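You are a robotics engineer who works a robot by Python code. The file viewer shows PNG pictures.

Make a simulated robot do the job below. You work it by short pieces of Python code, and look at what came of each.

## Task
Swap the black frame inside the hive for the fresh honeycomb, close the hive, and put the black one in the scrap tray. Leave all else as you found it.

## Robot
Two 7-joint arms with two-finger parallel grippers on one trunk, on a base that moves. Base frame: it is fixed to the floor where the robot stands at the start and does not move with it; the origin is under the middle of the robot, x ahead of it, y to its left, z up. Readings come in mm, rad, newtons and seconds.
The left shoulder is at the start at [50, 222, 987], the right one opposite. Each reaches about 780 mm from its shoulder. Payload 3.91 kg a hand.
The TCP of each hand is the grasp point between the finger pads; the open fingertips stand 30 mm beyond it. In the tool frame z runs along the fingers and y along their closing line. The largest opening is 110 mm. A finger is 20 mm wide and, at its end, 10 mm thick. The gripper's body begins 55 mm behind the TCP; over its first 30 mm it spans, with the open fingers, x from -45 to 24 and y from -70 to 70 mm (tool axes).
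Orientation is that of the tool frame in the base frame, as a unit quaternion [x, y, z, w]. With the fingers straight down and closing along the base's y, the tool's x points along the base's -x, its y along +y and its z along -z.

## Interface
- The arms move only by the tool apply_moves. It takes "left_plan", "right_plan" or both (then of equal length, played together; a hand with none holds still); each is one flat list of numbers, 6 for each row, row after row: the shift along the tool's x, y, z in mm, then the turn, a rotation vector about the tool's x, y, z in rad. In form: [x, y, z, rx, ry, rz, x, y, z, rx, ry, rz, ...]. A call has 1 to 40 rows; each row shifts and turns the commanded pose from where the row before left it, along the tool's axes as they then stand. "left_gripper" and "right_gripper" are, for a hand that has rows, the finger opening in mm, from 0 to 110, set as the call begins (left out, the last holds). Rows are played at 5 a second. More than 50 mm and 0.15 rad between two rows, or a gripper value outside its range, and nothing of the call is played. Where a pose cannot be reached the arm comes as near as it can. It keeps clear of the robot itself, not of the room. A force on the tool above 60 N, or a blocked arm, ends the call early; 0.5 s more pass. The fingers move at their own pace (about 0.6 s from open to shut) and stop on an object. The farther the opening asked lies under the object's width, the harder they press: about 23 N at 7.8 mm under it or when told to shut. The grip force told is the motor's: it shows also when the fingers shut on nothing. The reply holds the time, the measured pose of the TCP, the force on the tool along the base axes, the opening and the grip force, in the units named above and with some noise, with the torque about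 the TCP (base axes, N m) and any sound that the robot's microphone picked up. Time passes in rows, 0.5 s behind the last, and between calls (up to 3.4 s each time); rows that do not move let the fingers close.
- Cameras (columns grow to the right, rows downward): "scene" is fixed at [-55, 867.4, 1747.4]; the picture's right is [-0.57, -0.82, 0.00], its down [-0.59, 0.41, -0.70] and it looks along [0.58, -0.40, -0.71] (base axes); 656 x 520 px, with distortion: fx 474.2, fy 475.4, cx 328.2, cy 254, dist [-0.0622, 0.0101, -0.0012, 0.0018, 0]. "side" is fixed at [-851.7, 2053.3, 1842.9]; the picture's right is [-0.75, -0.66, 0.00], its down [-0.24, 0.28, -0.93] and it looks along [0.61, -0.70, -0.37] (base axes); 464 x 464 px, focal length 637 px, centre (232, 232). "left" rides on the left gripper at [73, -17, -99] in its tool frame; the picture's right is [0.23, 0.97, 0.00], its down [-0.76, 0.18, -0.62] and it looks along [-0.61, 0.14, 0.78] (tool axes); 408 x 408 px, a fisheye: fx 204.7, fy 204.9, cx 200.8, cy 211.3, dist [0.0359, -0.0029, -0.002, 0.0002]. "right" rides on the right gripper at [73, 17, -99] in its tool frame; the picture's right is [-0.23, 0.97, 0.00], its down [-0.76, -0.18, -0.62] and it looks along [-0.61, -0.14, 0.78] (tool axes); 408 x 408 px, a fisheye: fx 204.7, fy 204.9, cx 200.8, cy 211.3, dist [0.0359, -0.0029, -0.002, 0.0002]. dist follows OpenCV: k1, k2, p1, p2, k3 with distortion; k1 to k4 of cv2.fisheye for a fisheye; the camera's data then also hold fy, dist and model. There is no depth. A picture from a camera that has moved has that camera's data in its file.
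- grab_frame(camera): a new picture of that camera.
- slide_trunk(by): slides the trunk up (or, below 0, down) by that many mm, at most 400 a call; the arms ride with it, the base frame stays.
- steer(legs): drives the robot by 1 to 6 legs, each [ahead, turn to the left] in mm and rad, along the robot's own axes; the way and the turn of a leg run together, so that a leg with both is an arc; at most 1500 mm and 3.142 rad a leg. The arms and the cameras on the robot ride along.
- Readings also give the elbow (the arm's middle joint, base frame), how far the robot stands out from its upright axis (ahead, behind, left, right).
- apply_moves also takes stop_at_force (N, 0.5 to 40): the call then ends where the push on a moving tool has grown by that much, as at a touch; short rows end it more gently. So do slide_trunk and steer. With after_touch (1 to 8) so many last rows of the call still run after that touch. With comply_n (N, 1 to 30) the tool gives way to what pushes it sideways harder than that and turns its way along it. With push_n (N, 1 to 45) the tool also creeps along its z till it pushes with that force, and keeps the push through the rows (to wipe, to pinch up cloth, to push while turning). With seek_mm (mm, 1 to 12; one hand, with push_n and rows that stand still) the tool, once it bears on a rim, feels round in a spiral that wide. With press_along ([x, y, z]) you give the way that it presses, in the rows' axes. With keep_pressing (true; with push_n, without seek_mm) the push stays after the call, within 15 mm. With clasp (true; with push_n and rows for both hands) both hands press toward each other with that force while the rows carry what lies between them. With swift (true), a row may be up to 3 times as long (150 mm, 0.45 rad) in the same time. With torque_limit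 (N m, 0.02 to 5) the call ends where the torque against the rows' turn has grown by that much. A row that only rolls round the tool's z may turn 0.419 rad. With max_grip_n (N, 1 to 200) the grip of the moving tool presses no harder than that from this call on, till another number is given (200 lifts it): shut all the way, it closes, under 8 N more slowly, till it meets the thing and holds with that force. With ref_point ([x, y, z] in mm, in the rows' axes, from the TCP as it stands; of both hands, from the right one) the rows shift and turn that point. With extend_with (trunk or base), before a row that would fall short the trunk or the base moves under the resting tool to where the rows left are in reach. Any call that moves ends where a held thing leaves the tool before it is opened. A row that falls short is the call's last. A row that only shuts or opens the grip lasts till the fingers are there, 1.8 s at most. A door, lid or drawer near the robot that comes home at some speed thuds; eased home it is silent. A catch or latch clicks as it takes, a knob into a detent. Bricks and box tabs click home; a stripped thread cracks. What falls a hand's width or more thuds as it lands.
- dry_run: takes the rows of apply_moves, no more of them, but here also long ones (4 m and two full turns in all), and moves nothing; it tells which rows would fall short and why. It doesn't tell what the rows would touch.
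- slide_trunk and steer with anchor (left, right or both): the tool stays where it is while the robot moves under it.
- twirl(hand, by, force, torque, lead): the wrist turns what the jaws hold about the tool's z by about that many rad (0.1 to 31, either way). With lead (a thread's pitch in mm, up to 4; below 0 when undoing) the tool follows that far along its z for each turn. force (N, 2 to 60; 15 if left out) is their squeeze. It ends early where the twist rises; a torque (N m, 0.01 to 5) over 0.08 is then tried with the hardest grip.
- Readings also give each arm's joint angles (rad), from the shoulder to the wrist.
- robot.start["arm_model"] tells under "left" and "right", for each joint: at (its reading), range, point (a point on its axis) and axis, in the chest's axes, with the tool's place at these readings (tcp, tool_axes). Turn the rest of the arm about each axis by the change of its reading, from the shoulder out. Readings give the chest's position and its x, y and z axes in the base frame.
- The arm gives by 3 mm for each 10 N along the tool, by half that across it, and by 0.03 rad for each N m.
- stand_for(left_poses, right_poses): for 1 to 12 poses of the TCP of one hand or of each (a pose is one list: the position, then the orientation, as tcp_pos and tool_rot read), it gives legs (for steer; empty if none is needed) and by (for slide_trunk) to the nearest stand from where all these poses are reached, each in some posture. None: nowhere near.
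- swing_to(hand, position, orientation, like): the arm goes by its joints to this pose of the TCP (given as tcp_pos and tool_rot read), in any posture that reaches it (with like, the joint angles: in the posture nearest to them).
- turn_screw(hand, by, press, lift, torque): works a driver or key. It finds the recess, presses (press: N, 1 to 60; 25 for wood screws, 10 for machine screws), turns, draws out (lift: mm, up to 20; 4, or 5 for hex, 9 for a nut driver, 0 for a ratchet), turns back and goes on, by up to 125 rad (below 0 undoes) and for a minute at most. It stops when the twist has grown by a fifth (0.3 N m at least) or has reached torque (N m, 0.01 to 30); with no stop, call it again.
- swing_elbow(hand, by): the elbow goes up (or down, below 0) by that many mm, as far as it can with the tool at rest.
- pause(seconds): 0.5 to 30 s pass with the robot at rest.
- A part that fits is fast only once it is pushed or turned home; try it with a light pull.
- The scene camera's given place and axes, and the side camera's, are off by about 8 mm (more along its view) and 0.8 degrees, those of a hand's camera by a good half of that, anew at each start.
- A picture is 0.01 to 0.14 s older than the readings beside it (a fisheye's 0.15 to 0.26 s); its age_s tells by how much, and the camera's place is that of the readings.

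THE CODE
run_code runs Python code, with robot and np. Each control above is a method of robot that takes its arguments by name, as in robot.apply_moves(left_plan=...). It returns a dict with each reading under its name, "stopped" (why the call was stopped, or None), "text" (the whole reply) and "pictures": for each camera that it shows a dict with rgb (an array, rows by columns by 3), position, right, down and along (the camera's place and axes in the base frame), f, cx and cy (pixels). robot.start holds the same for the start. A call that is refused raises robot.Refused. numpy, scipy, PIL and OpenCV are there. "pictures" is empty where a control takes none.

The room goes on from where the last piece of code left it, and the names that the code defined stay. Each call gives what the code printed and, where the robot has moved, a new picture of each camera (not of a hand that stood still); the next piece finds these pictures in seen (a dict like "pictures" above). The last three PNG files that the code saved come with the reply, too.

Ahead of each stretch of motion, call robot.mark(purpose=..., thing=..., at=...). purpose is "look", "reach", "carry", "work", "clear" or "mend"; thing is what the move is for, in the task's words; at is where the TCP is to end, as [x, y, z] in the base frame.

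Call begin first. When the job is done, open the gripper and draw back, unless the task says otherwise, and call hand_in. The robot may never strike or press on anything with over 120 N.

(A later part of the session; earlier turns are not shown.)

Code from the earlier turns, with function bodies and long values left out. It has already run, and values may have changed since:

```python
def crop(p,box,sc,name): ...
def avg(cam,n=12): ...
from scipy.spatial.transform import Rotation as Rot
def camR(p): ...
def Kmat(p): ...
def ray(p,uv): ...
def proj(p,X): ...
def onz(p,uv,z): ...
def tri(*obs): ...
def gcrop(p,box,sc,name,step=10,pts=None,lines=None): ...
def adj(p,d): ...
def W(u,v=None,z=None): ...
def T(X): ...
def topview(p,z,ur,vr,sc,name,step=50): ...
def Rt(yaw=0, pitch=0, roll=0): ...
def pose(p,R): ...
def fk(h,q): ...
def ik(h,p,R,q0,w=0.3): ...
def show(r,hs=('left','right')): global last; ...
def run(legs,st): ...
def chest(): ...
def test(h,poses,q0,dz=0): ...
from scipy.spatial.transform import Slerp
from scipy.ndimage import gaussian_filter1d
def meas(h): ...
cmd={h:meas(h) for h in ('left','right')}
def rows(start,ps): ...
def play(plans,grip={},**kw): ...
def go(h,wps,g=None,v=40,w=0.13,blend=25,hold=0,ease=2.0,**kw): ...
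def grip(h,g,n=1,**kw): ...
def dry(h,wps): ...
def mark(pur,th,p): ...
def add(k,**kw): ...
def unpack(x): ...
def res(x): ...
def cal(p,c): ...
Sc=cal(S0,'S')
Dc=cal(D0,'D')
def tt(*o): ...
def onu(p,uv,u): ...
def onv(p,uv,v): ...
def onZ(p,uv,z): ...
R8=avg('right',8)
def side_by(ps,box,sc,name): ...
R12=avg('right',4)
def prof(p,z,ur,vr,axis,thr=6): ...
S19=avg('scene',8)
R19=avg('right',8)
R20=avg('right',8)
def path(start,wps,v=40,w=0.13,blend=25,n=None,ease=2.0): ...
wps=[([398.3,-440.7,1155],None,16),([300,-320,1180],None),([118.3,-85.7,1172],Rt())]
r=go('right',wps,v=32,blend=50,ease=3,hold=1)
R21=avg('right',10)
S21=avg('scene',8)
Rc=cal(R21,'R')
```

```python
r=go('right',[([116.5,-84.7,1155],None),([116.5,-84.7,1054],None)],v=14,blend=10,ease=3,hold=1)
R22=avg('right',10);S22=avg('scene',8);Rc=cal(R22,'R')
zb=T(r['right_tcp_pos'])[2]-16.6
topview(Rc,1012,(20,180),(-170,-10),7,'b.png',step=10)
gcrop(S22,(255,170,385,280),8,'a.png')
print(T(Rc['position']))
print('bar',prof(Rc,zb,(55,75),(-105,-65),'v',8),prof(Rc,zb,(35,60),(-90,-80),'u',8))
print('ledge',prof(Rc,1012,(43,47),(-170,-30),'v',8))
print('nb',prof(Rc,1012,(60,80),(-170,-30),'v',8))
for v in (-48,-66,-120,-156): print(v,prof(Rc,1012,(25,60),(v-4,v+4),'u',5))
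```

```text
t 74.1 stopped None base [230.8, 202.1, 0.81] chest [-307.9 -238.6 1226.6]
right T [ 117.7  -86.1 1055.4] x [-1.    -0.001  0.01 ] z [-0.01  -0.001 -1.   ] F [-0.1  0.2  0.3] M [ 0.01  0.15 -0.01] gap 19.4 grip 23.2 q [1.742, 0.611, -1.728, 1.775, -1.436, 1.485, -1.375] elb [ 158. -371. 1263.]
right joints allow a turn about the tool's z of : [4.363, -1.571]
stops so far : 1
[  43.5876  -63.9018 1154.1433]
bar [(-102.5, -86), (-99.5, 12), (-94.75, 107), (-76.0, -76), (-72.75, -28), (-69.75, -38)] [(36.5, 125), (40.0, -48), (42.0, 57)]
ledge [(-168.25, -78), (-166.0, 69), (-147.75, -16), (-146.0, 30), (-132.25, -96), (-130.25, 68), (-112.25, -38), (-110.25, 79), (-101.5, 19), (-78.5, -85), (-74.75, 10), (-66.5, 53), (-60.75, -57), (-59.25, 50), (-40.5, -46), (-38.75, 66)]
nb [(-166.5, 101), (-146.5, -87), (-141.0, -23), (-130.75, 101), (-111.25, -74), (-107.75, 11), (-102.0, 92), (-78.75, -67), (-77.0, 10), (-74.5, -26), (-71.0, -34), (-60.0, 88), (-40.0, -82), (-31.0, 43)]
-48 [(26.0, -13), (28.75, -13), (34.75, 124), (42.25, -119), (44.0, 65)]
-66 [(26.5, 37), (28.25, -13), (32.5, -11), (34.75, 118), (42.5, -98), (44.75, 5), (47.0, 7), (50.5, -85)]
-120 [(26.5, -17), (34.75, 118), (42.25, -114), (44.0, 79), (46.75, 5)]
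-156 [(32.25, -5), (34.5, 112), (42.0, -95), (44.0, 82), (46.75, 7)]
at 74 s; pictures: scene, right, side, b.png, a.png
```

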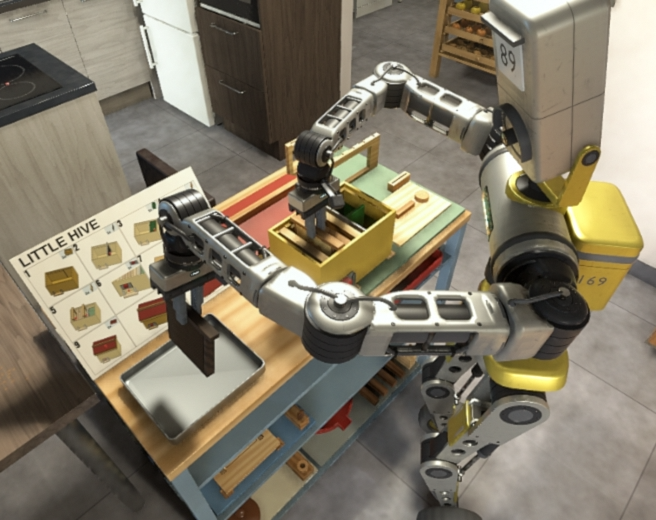

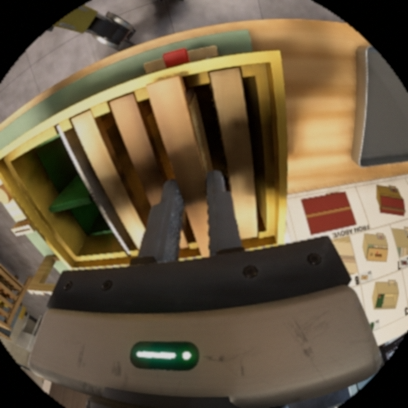

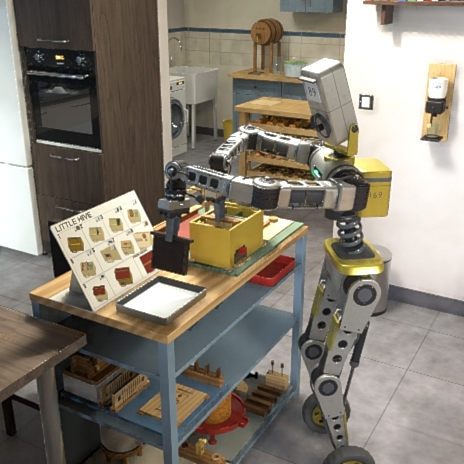

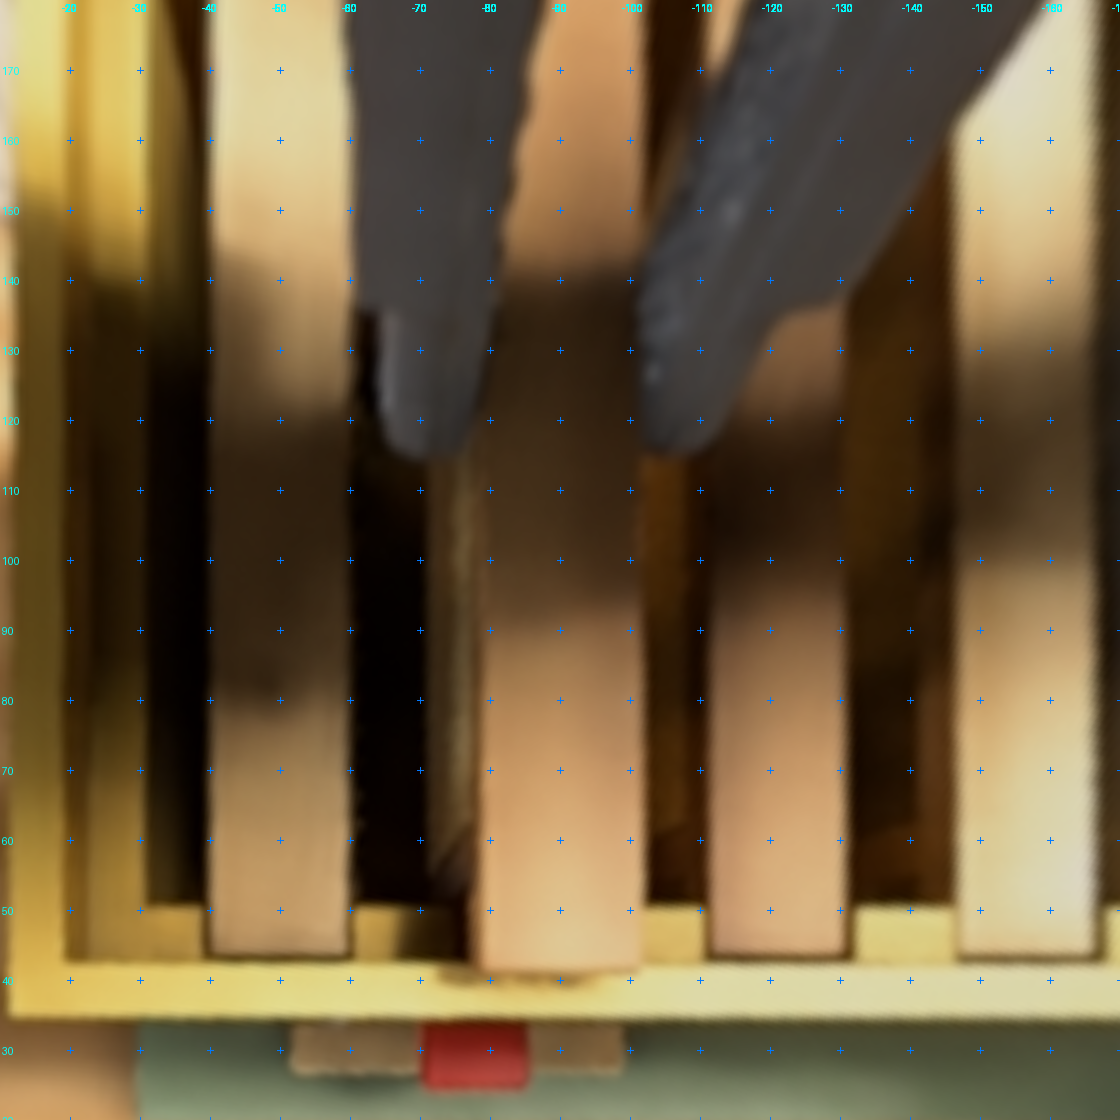

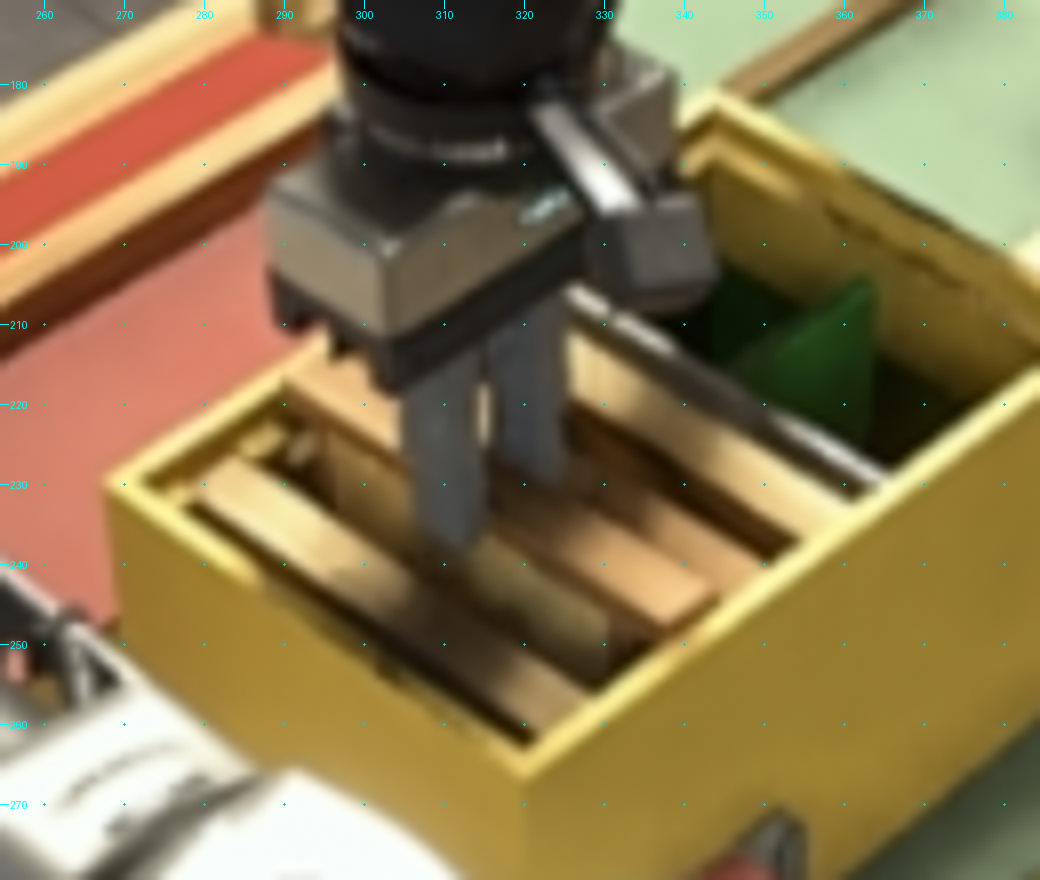

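```python
r=go('right',[([118.8,-84.6,1055],None,1.2),([118.8,-84.6,1022],None)],v=3,blend=1,ease=0.5,stop_at_force=5)
R23=avg('right',10);S23=avg('scene',8);Rc=cal(R23,'R')
zb=T(r['right_tcp_pos'])[2]-16.6
topview(Rc,1012,(20,180),(-170,-10),7,'b.png',step=10)
gcrop(S23,(255,170,385,280),8,'a.png')
print('ledge',prof(Rc,1012,(45,49),(-170,-30),'v',8))
print('nb',prof(Rc,1012,(60,80),(-170,-30),'v',8))
for v in (-48,-86,-120,-156): print(v,prof(Rc,1012,(25,60),(v-4,v+4),'u',15))
```

```text
t 77.1 stopped stopped in row 12 (right hand): the force on the tool changed by as much as was asked; the commanded pose now lies on the row's line, as far along as the tool got base [230.7, 202.1, 0.81] chest [-308.1 -238.6 1226.4]
right T [ 119.6  -85.7 1032.5] x [-1.     0.001  0.   ] z [-0.    -0.002 -1.   ] F [-0.1 -0.1 -0.6] M [ 0.03 -0.02  0.01] gap 19.4 grip 22.9 q [1.702, 0.609, -1.749, 1.777, -1.485, 1.45, -1.37] elb [ 158. -370. 1256.]
right joints allow a turn about the tool's z of : [4.363, -1.571]
stops so far : 1
stopped in row 12 (right hand) : the force on the tool changed by as much as was asked; the commanded pose now lies on the row's line, as far along as the tool got
ledge [(-169.5, -71), (-167.5, 95), (-149.0, -18), (-147.25, 25), (-133.25, -114), (-131.25, 95), (-112.75, -51), (-111.0, 91), (-97.0, -112), (-95.5, 75), (-76.75, -83), (-75.0, 123), (-60.75, -91), (-59.25, 85), (-43.5, -9), (-40.25, -65), (-38.5, 78)]
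nb [(-167.75, 107), (-147.75, -96), (-141.25, -20), (-131.75, 120), (-112.0, -91), (-107.75, 10), (-96.0, 108), (-76.25, -91), (-74.5, 9), (-72.5, -8), (-70.25, -33), (-60.0, 120), (-39.75, -101), (-34.25, 9), (-30.75, 30)]
-48 [(29.5, -18), (35.5, 136), (43.5, -139), (45.25, 95)]
-86 [(27.25, -20), (31.0, -19), (35.75, 127), (43.5, -137), (45.25, 94)]
-120 [(30.0, -18), (35.75, 128), (43.5, -131), (45.25, 97)]
-156 [(35.75, 117), (43.5, -113), (45.25, 97)]
at 77 s; pictures: scene, right, side, b.png, a.png
```

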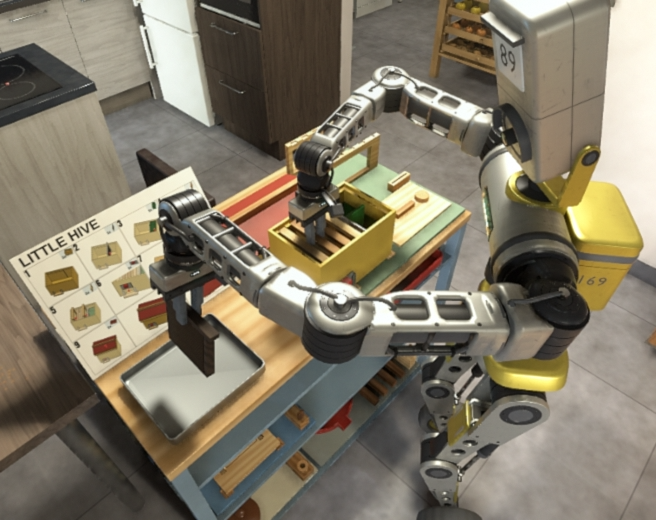

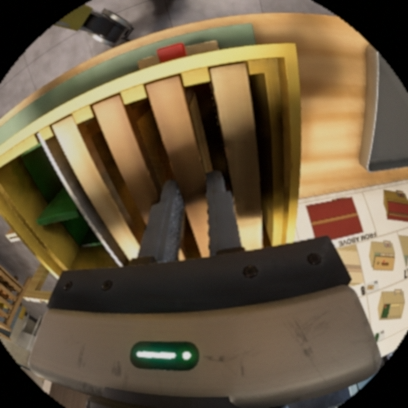

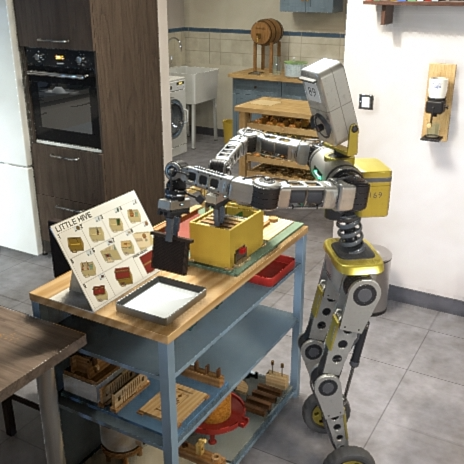

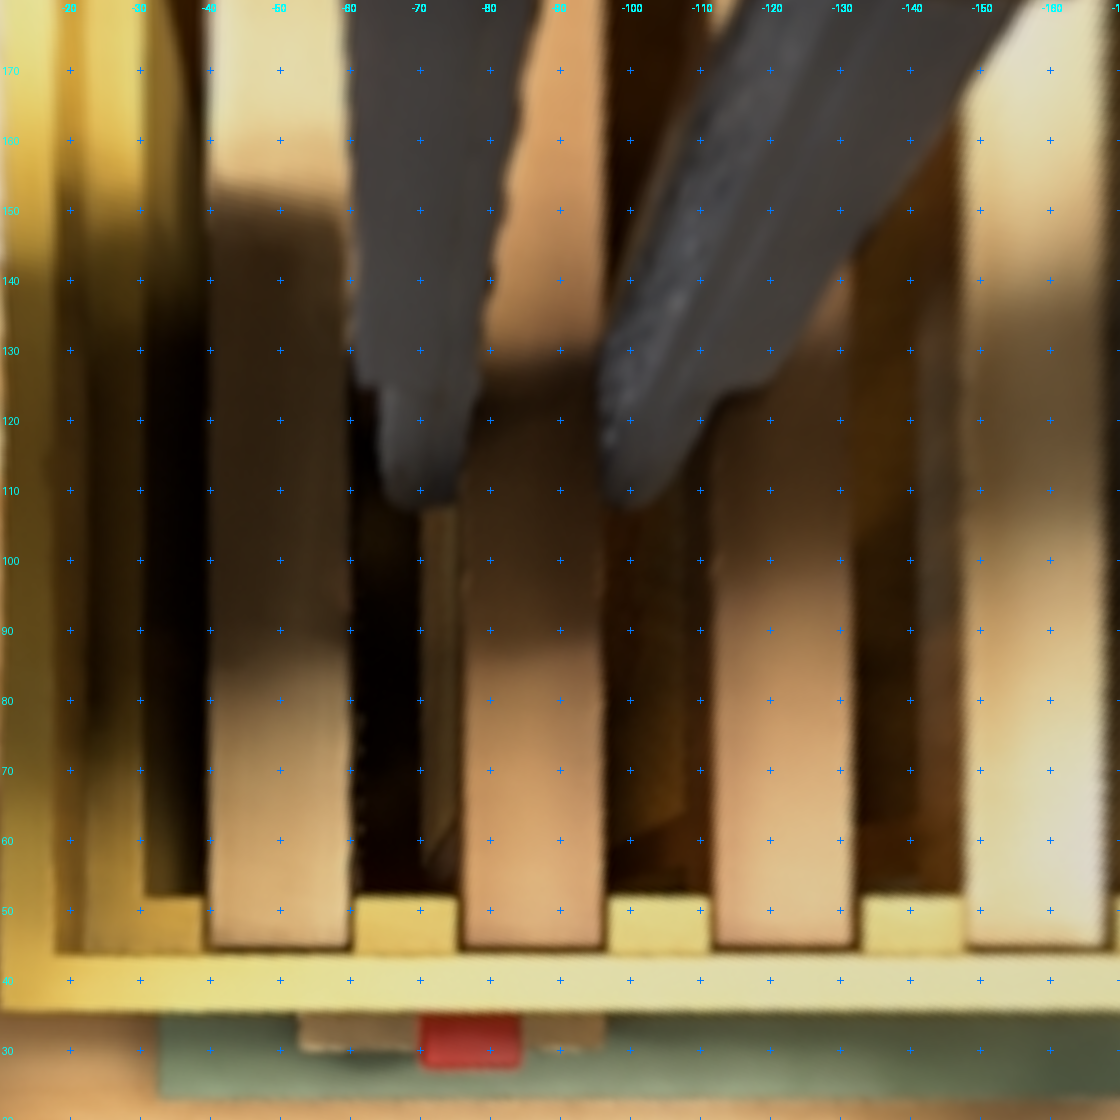

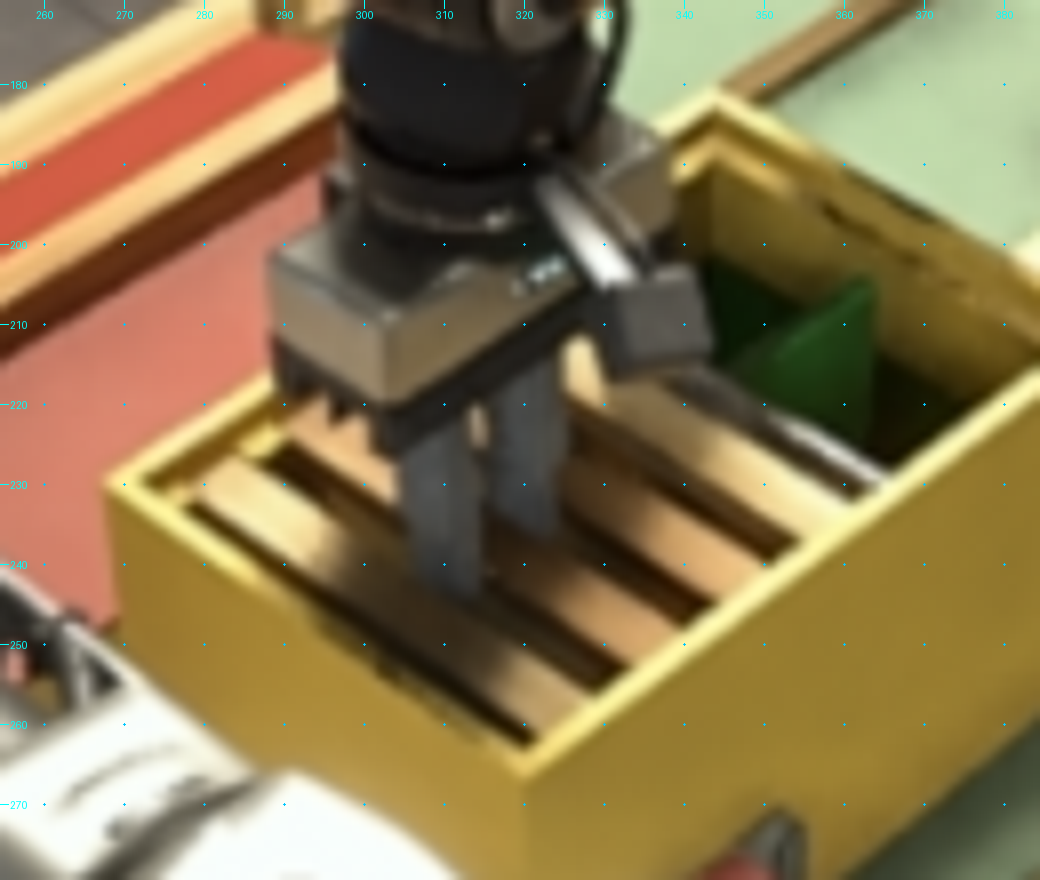

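```python
mark('clear','fresh honeycomb',[119.5,-85.7,1078])
r=grip('right',25,1)
r=go('right',[([119.5,-85.7,1078],None)],v=13,ease=2)
R24=avg('right',8);Rc=cal(R24,'R')
topview(Rc,1013,(20,220),(-290,0),4.5,'b.png',step=10)
for ur in [(60,80),(190,193)]: print(prof(Rc,1013,ur,(-170,-30),'v',12))
dry('right',[([108,-400,1090],Rt(-85)),([107.5,-436.5,1000],Rt(-90)),([107.5,-436.5,914],None)])
```

```text
t 77.7 stopped None base [230.7, 202.1, 0.81] chest [-308.  -238.6 1226.5]
right T [ 119.7  -85.7 1032.4] x [-1.     0.001  0.   ] z [-0.    -0.002 -1.   ] F [ 0.3 -0.3  0.1] M [0.05 0.02 0.01] gap 24.4 grip 0.1 q [1.702, 0.609, -1.749, 1.777, -1.485, 1.45, -1.37] elb [ 158. -370. 1256.]
left_mean force : [0.08, 0.02, -1.13]
right_mean force : [0.02, -0.22, 0.78]
right joints allow a turn about the tool's z of : [4.363, -1.571]
stops so far : 1
t 79.2 stopped None base [230.7, 202.1, 0.81] chest [-308.  -238.6 1226.5]
right T [ 120.2  -85.2 1078.1] x [-1.     0.001  0.   ] z [-0.    -0.002 -1.   ] F [-0.  -0.1  0.2] M [-0.01 -0.01 -0.04] gap 24.4 grip 0.1 q [1.773, 0.609, -1.693, 1.765, -1.408, 1.536, -1.381] elb [ 154. -369. 1273.]
right joints allow a turn about the tool's z of : [4.712, -1.571]
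stops so far : 1
[(-168.25, 96), (-148.0, -79), (-143.0, -24), (-133.0, 95), (-113.0, -74), (-96.5, 82), (-76.75, -65), (-71.25, -32), (-59.5, 96), (-39.25, -88), (-31.0, 47)]
[(-127.75, -16), (-122.75, 68), (-113.0, -68), (-96.25, 59), (-84.0, -68), (-53.75, 76), (-39.25, -79), (-31.25, 61)]
every row is in reach
at 79 s; pictures: scene, right, side, b.png
```

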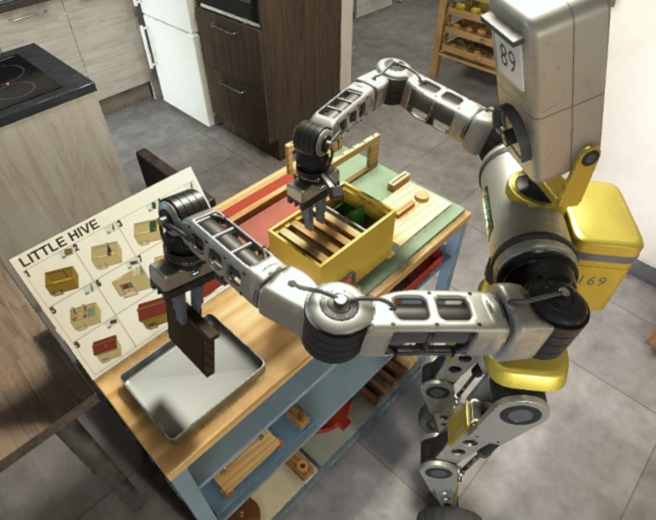

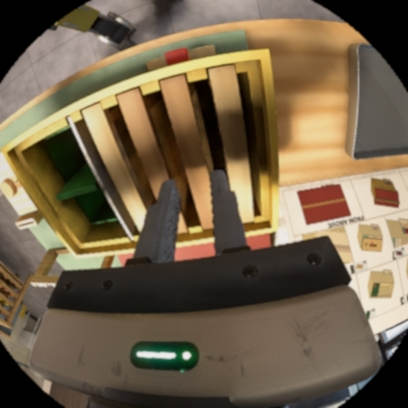

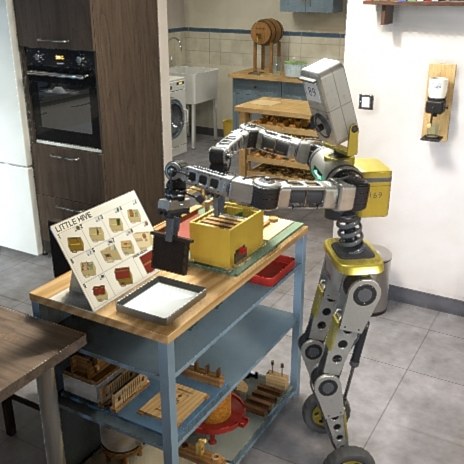

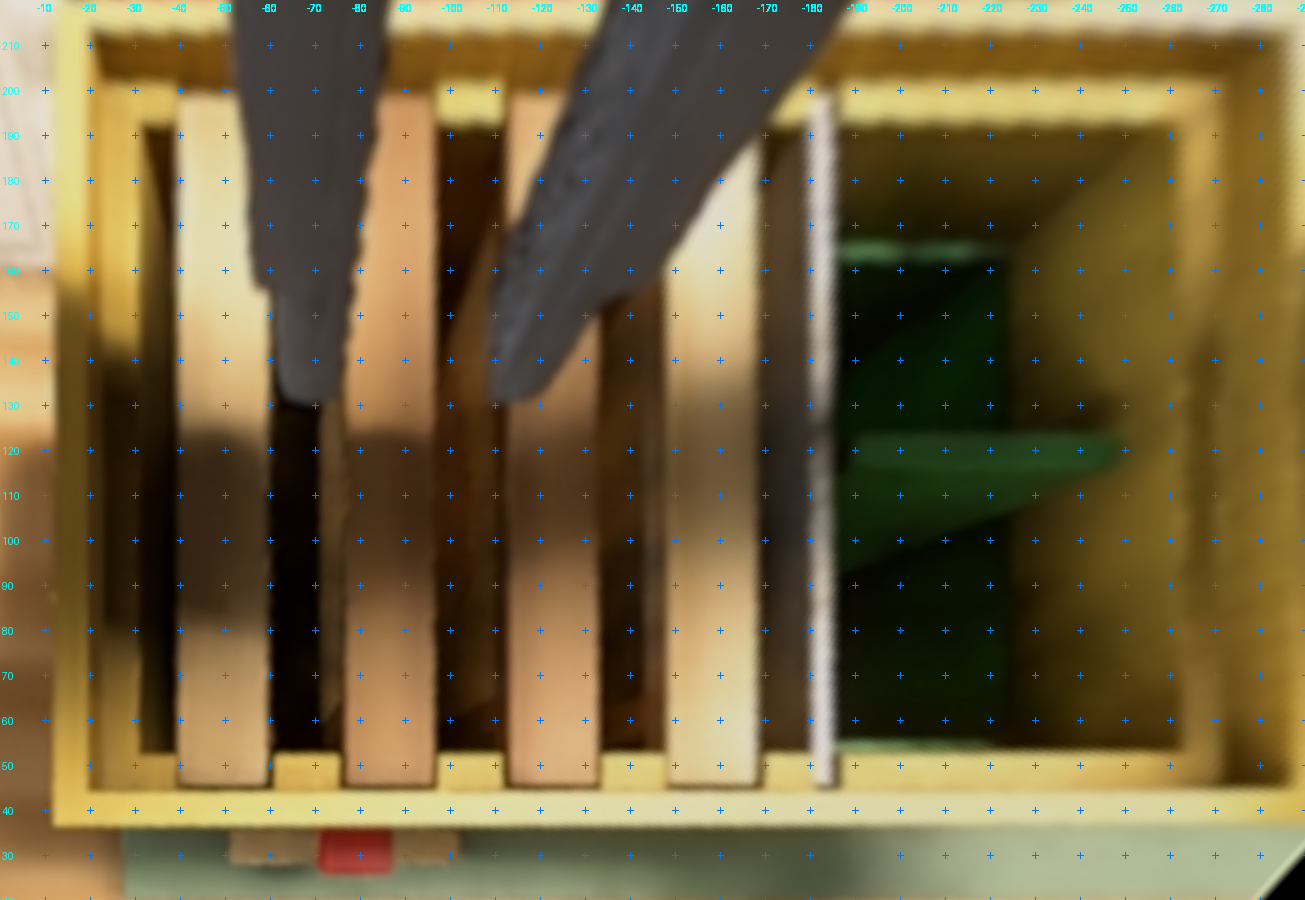

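```python
mark('reach','inner cover of the hive',[107.5,-436.5,914])
r=go('right',[([110,-400,1085],Rt(-82)),([107.5,-436,1010],Rt(-90)),([107.5,-436,950],None),([107.5,-436,914.5],None,14)],g=36,v=32,blend=45,ease=3)
R25=avg('right',6)
side_by([R12,R25],(30,0,330,270),2.3,'a.png')
```

```text
t 83.9 stopped None base [230.7, 202.1, 0.81] chest [-308.  -239.2 1224.5]
right T [ 107.1 -434.7  913.8] x [-0.003  1.    -0.006] z [-0.001 -0.006 -1.   ] F [ 0.6 -0.3  0.2] M [-0.01  0.   -0.01] gap 35.2 grip 0.1 q [1.644, 1.866, -2.133, 2.292, -1.929, 1.229, -0.459] elb [ -25. -665. 1209.]
right joints allow a turn about the tool's z of : [3.665, -2.443]
stops so far : 1
at 84 s; pictures: scene, right, side, a.png
```

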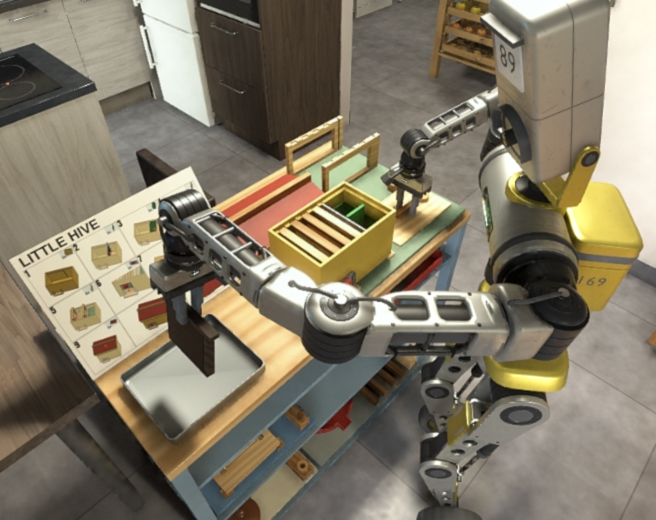

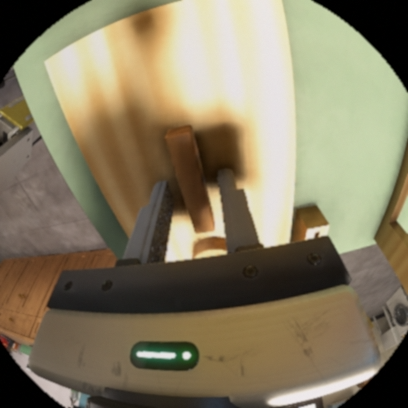

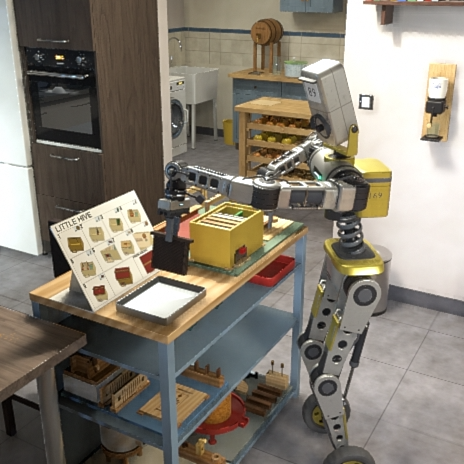

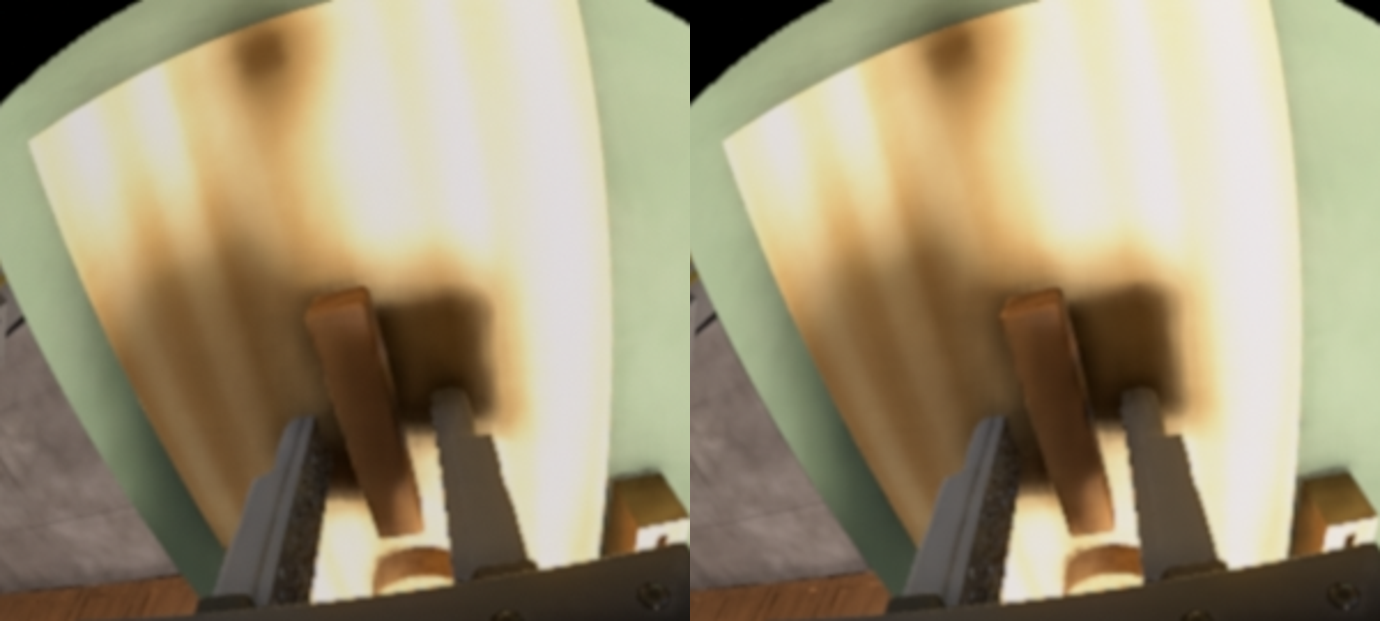

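```python
r=grip('right',0,2)
mark('carry','inner cover of the hive',[118,-146,1052])
wps=[([107.5,-436,1085],None,24),([112,-330,1102],None),([118,-145.5,1095],None),([118,-145.5,1072],None,12)]
print(np.array([T(p) for p,R in path(cmd['right'],wps,30,blend=40,ease=3)]).round())
r=go('right',wps,v=30,blend=40,ease=3,hold=1)
R26=avg('right',10);S26=avg('scene',8);Rc=cal(R26,'R')
topview(Rc,1026,(10,230),(-270,10),4.5,'b.png',step=10)
gcrop(S26,(255,150,405,280),7,'a.png')
def edges(P,zt,zr):
    Pc=cal(P,'R')
    for nm,z in (('board',zt),('rim',zr)):
        print(nm,'front',prof(Pc,z,(25,55),(-70,-50),'u',8),prof(Pc,z,(25,55),(-200,-180),'u',8))
        print(nm,'back',prof(Pc,z,(180,215),(-80,-60),'u',8),prof(Pc,z,(180,215),(-200,-180),'u',8))
        print(nm,'left',prof(Pc,z,(55,85),(-40,-10),'v',8))
edges(R8,1051.9-31,1026);print()
edges(R26,T(r['right_tcp_pos'])[2]-31,1026)
```

```text
t 84.7 stopped None base [230.7, 202.1, 0.81] chest [-308.1 -239.3 1224.6]
right T [ 107.3 -434.7  913.9] x [-0.003  1.    -0.006] z [-0.001 -0.006 -1.   ] F [-0.1  0.5  0.2] M [-0.02  0.    0.02] gap 15.3 grip 23.0 q [1.646, 1.866, -2.135, 2.292, -1.929, 1.229, -0.459] elb [ -25. -665. 1209.]
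left_mean force : [0.25, 0.22, -0.75]
right_mean force : [0.17, -0.11, 0.16]
right joints allow a turn about the tool's z of : [3.665, -2.443]
stops so far : 1
[[ 108. -436.  918.]
 [ 108. -436.  930.]
 [ 108. -436.  950.]
 [ 108. -436.  974.]
 [ 108. -436.  997.]
 [ 108. -436. 1021.]
 [ 108. -436. 1045.]
 [ 108. -434. 1068.]
 [ 108. -423. 1084.]
 [ 109. -398. 1091.]
 [ 110. -369. 1096.]
 [ 112. -339. 1100.]
 [ 113. -310. 1101.]
 [ 114. -280. 1100.]
 [ 115. -251. 1099.]
 [ 116. -221. 1098.]
 [ 116. -192. 1097.]
 [ 117. -164. 1095.]
 [ 118. -149. 1089.]
 [ 118. -146. 1080.]
 [ 118. -146. 1074.]
 [ 118. -145. 1072.]]
t 89.4 stopped None base [230.7, 202.1, 0.81] chest [-308.2 -238.4 1226.3]
right T [ 118.4 -145.4 1071.4] x [-0.003  1.    -0.006] z [-0.001 -0.006 -1.   ] F [ 0.6 -0.  -1.9] M [0.03 0.03 0.04] gap 15.3 grip 23.4 q [1.752, 0.813, -1.667, 1.965, -1.442, 1.56, 0.19] elb [ 152. -431. 1265.]
right joints allow a turn about the tool's z of : [2.793, -3.142]
stops so far : 1
board front [(30.5, 60), (38.0, -76), (41.0, 28)] [(30.75, 43), (38.25, -63), (41.25, 55), (45.75, 8), (54.0, -8)]
board back [(191.25, -8), (194.75, -132), (198.25, 122), (205.5, -70)] [(194.75, -105), (198.0, 93), (205.5, -42)]
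board left [(-26.0, -20), (-23.25, 58), (-16.25, 19)]
rim front [(35.0, 62), (42.0, -78), (44.75, 29)] [(35.0, 45), (42.25, -64), (45.25, 57), (49.25, 8)]
rim back [(189.25, -9), (192.5, -135), (196.0, 126), (203.0, -72)] [(192.75, -105), (195.75, 96), (202.75, -36)]
rim left [(-27.75, -22), (-25.25, 60), (-18.5, 18)]

board front [(42.0, 22)] [(42.0, 45)]
board back [(196.5, -68)] [(196.0, -27)]
board left [(-25.75, 50)]
rim front [(31.0, 20)] [(31.25, 39), (48.0, -9)]
rim back [(202.75, -63)] [(202.5, -46)]
rim left [(-20.75, 51)]
at 89 s; pictures: scene, right, side, b.png, a.png
```

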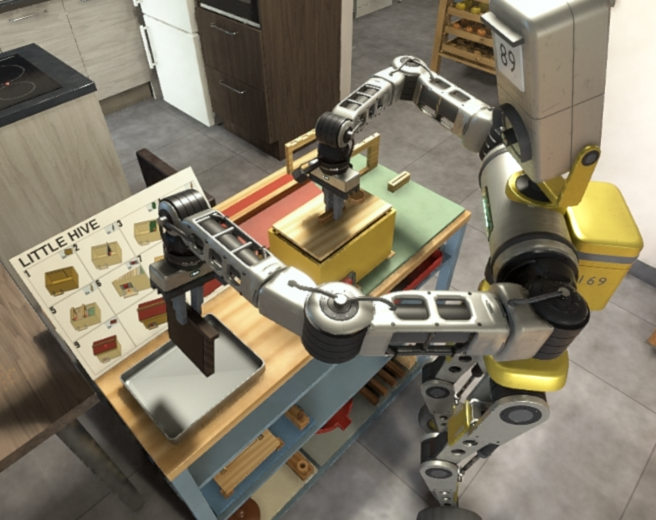

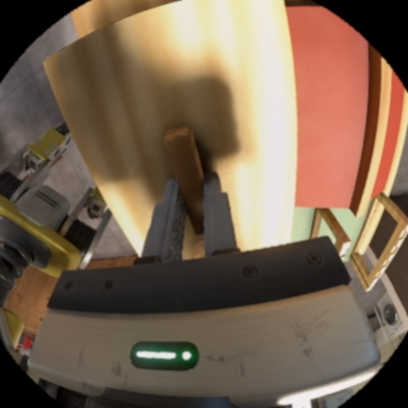

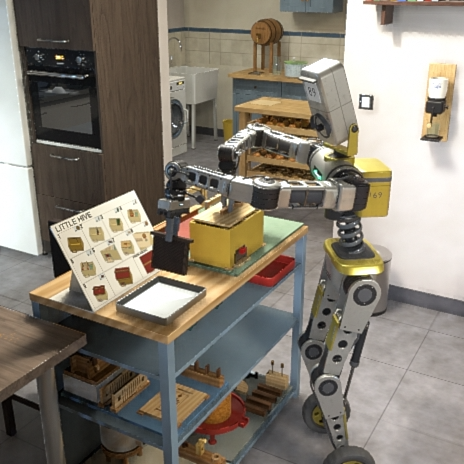

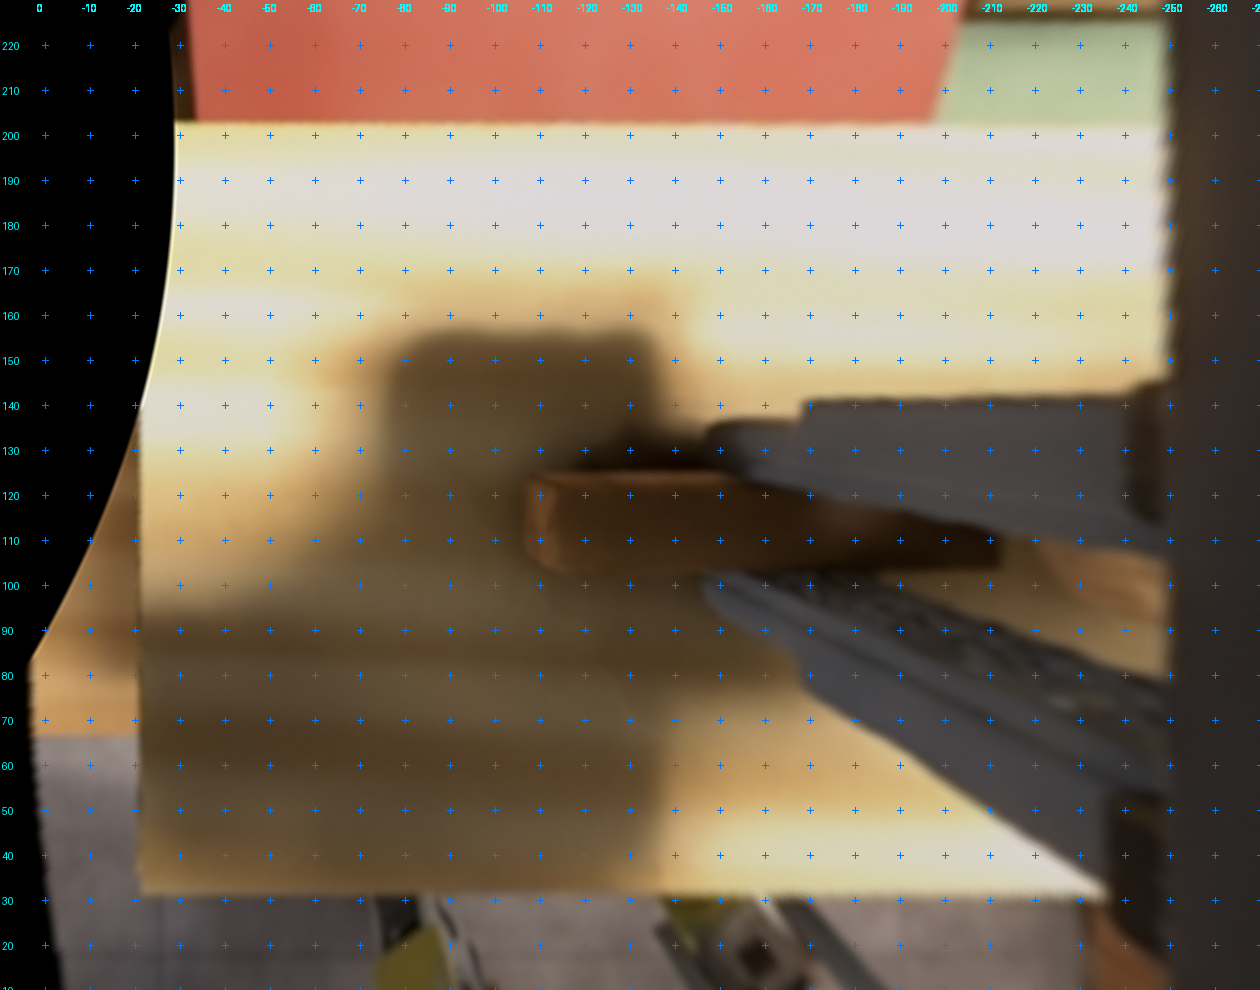

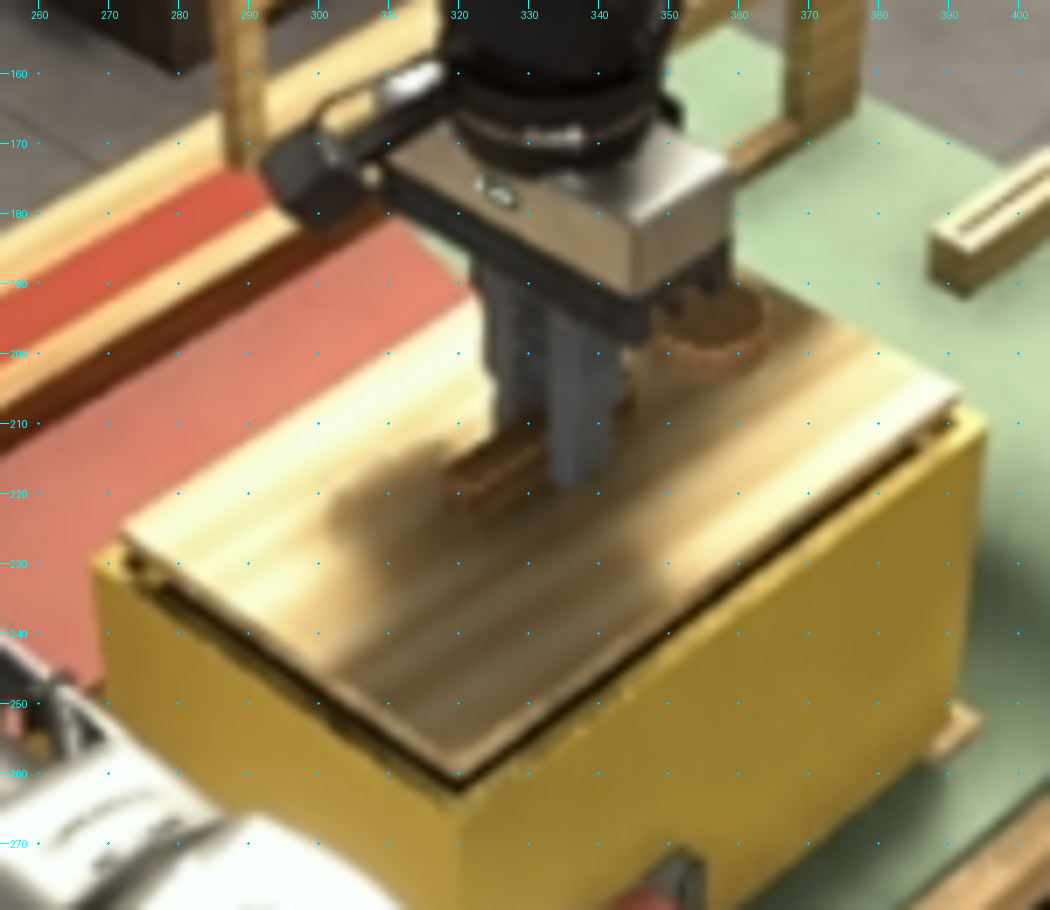

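```python
r=go('right',[([117,-145.7,1070],None),([117,-145.7,1046],None)],v=2.5,blend=1,ease=0.5,stop_at_force=4)
R27=avg('right',10);S27=avg('scene',8);Rc=cal(R27,'R')
topview(Rc,1022,(10,230),(-270,10),4.5,'b.png',step=10)
gcrop(S27,(255,150,405,280),7,'a.png')
edges(R27,T(r['right_tcp_pos'])[2]-31,1026)
```

```text
t 91.1 stopped stopped in row 6 (right hand): the force on the tool changed by as much as was asked; the commanded pose now lies on the row's line, as far along as the tool got base [230.7, 202.1, 0.81] chest [-308.5 -238.4 1226.2]
right T [ 116.8 -144.7 1065.6] x [-0.003  1.    -0.004] z [-0.002 -0.004 -1.   ] F [ 0.3  0.1 -0.3] M [0.01 0.02 0.02] gap 15.3 grip 22.9 q [1.737, 0.812, -1.674, 1.97, -1.457, 1.546, 0.195] elb [ 155. -431. 1260.]
right joints allow a turn about the tool's z of : [2.793, -3.142]
stops so far : 1
stopped in row 6 (right hand) : the force on the tool changed by as much as was asked; the commanded pose now lies on the row's line, as far along as the tool got
board front [(41.25, 23)] [(41.5, 47), (54.0, -12)]
board back [(193.25, -15), (199.5, -67)] [(193.75, -14), (199.5, -23)]
board left [(-25.0, -15), (-21.5, 52)]
rim front [(34.75, 22)] [(35.0, 43), (53.75, -12)]
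rim back [(197.0, -15), (203.5, -64)] [(197.25, -13), (203.5, -34)]
rim left [(-22.0, -18), (-18.25, 56)]
at 91 s; pictures: scene, right, side, b.png, a.png
```

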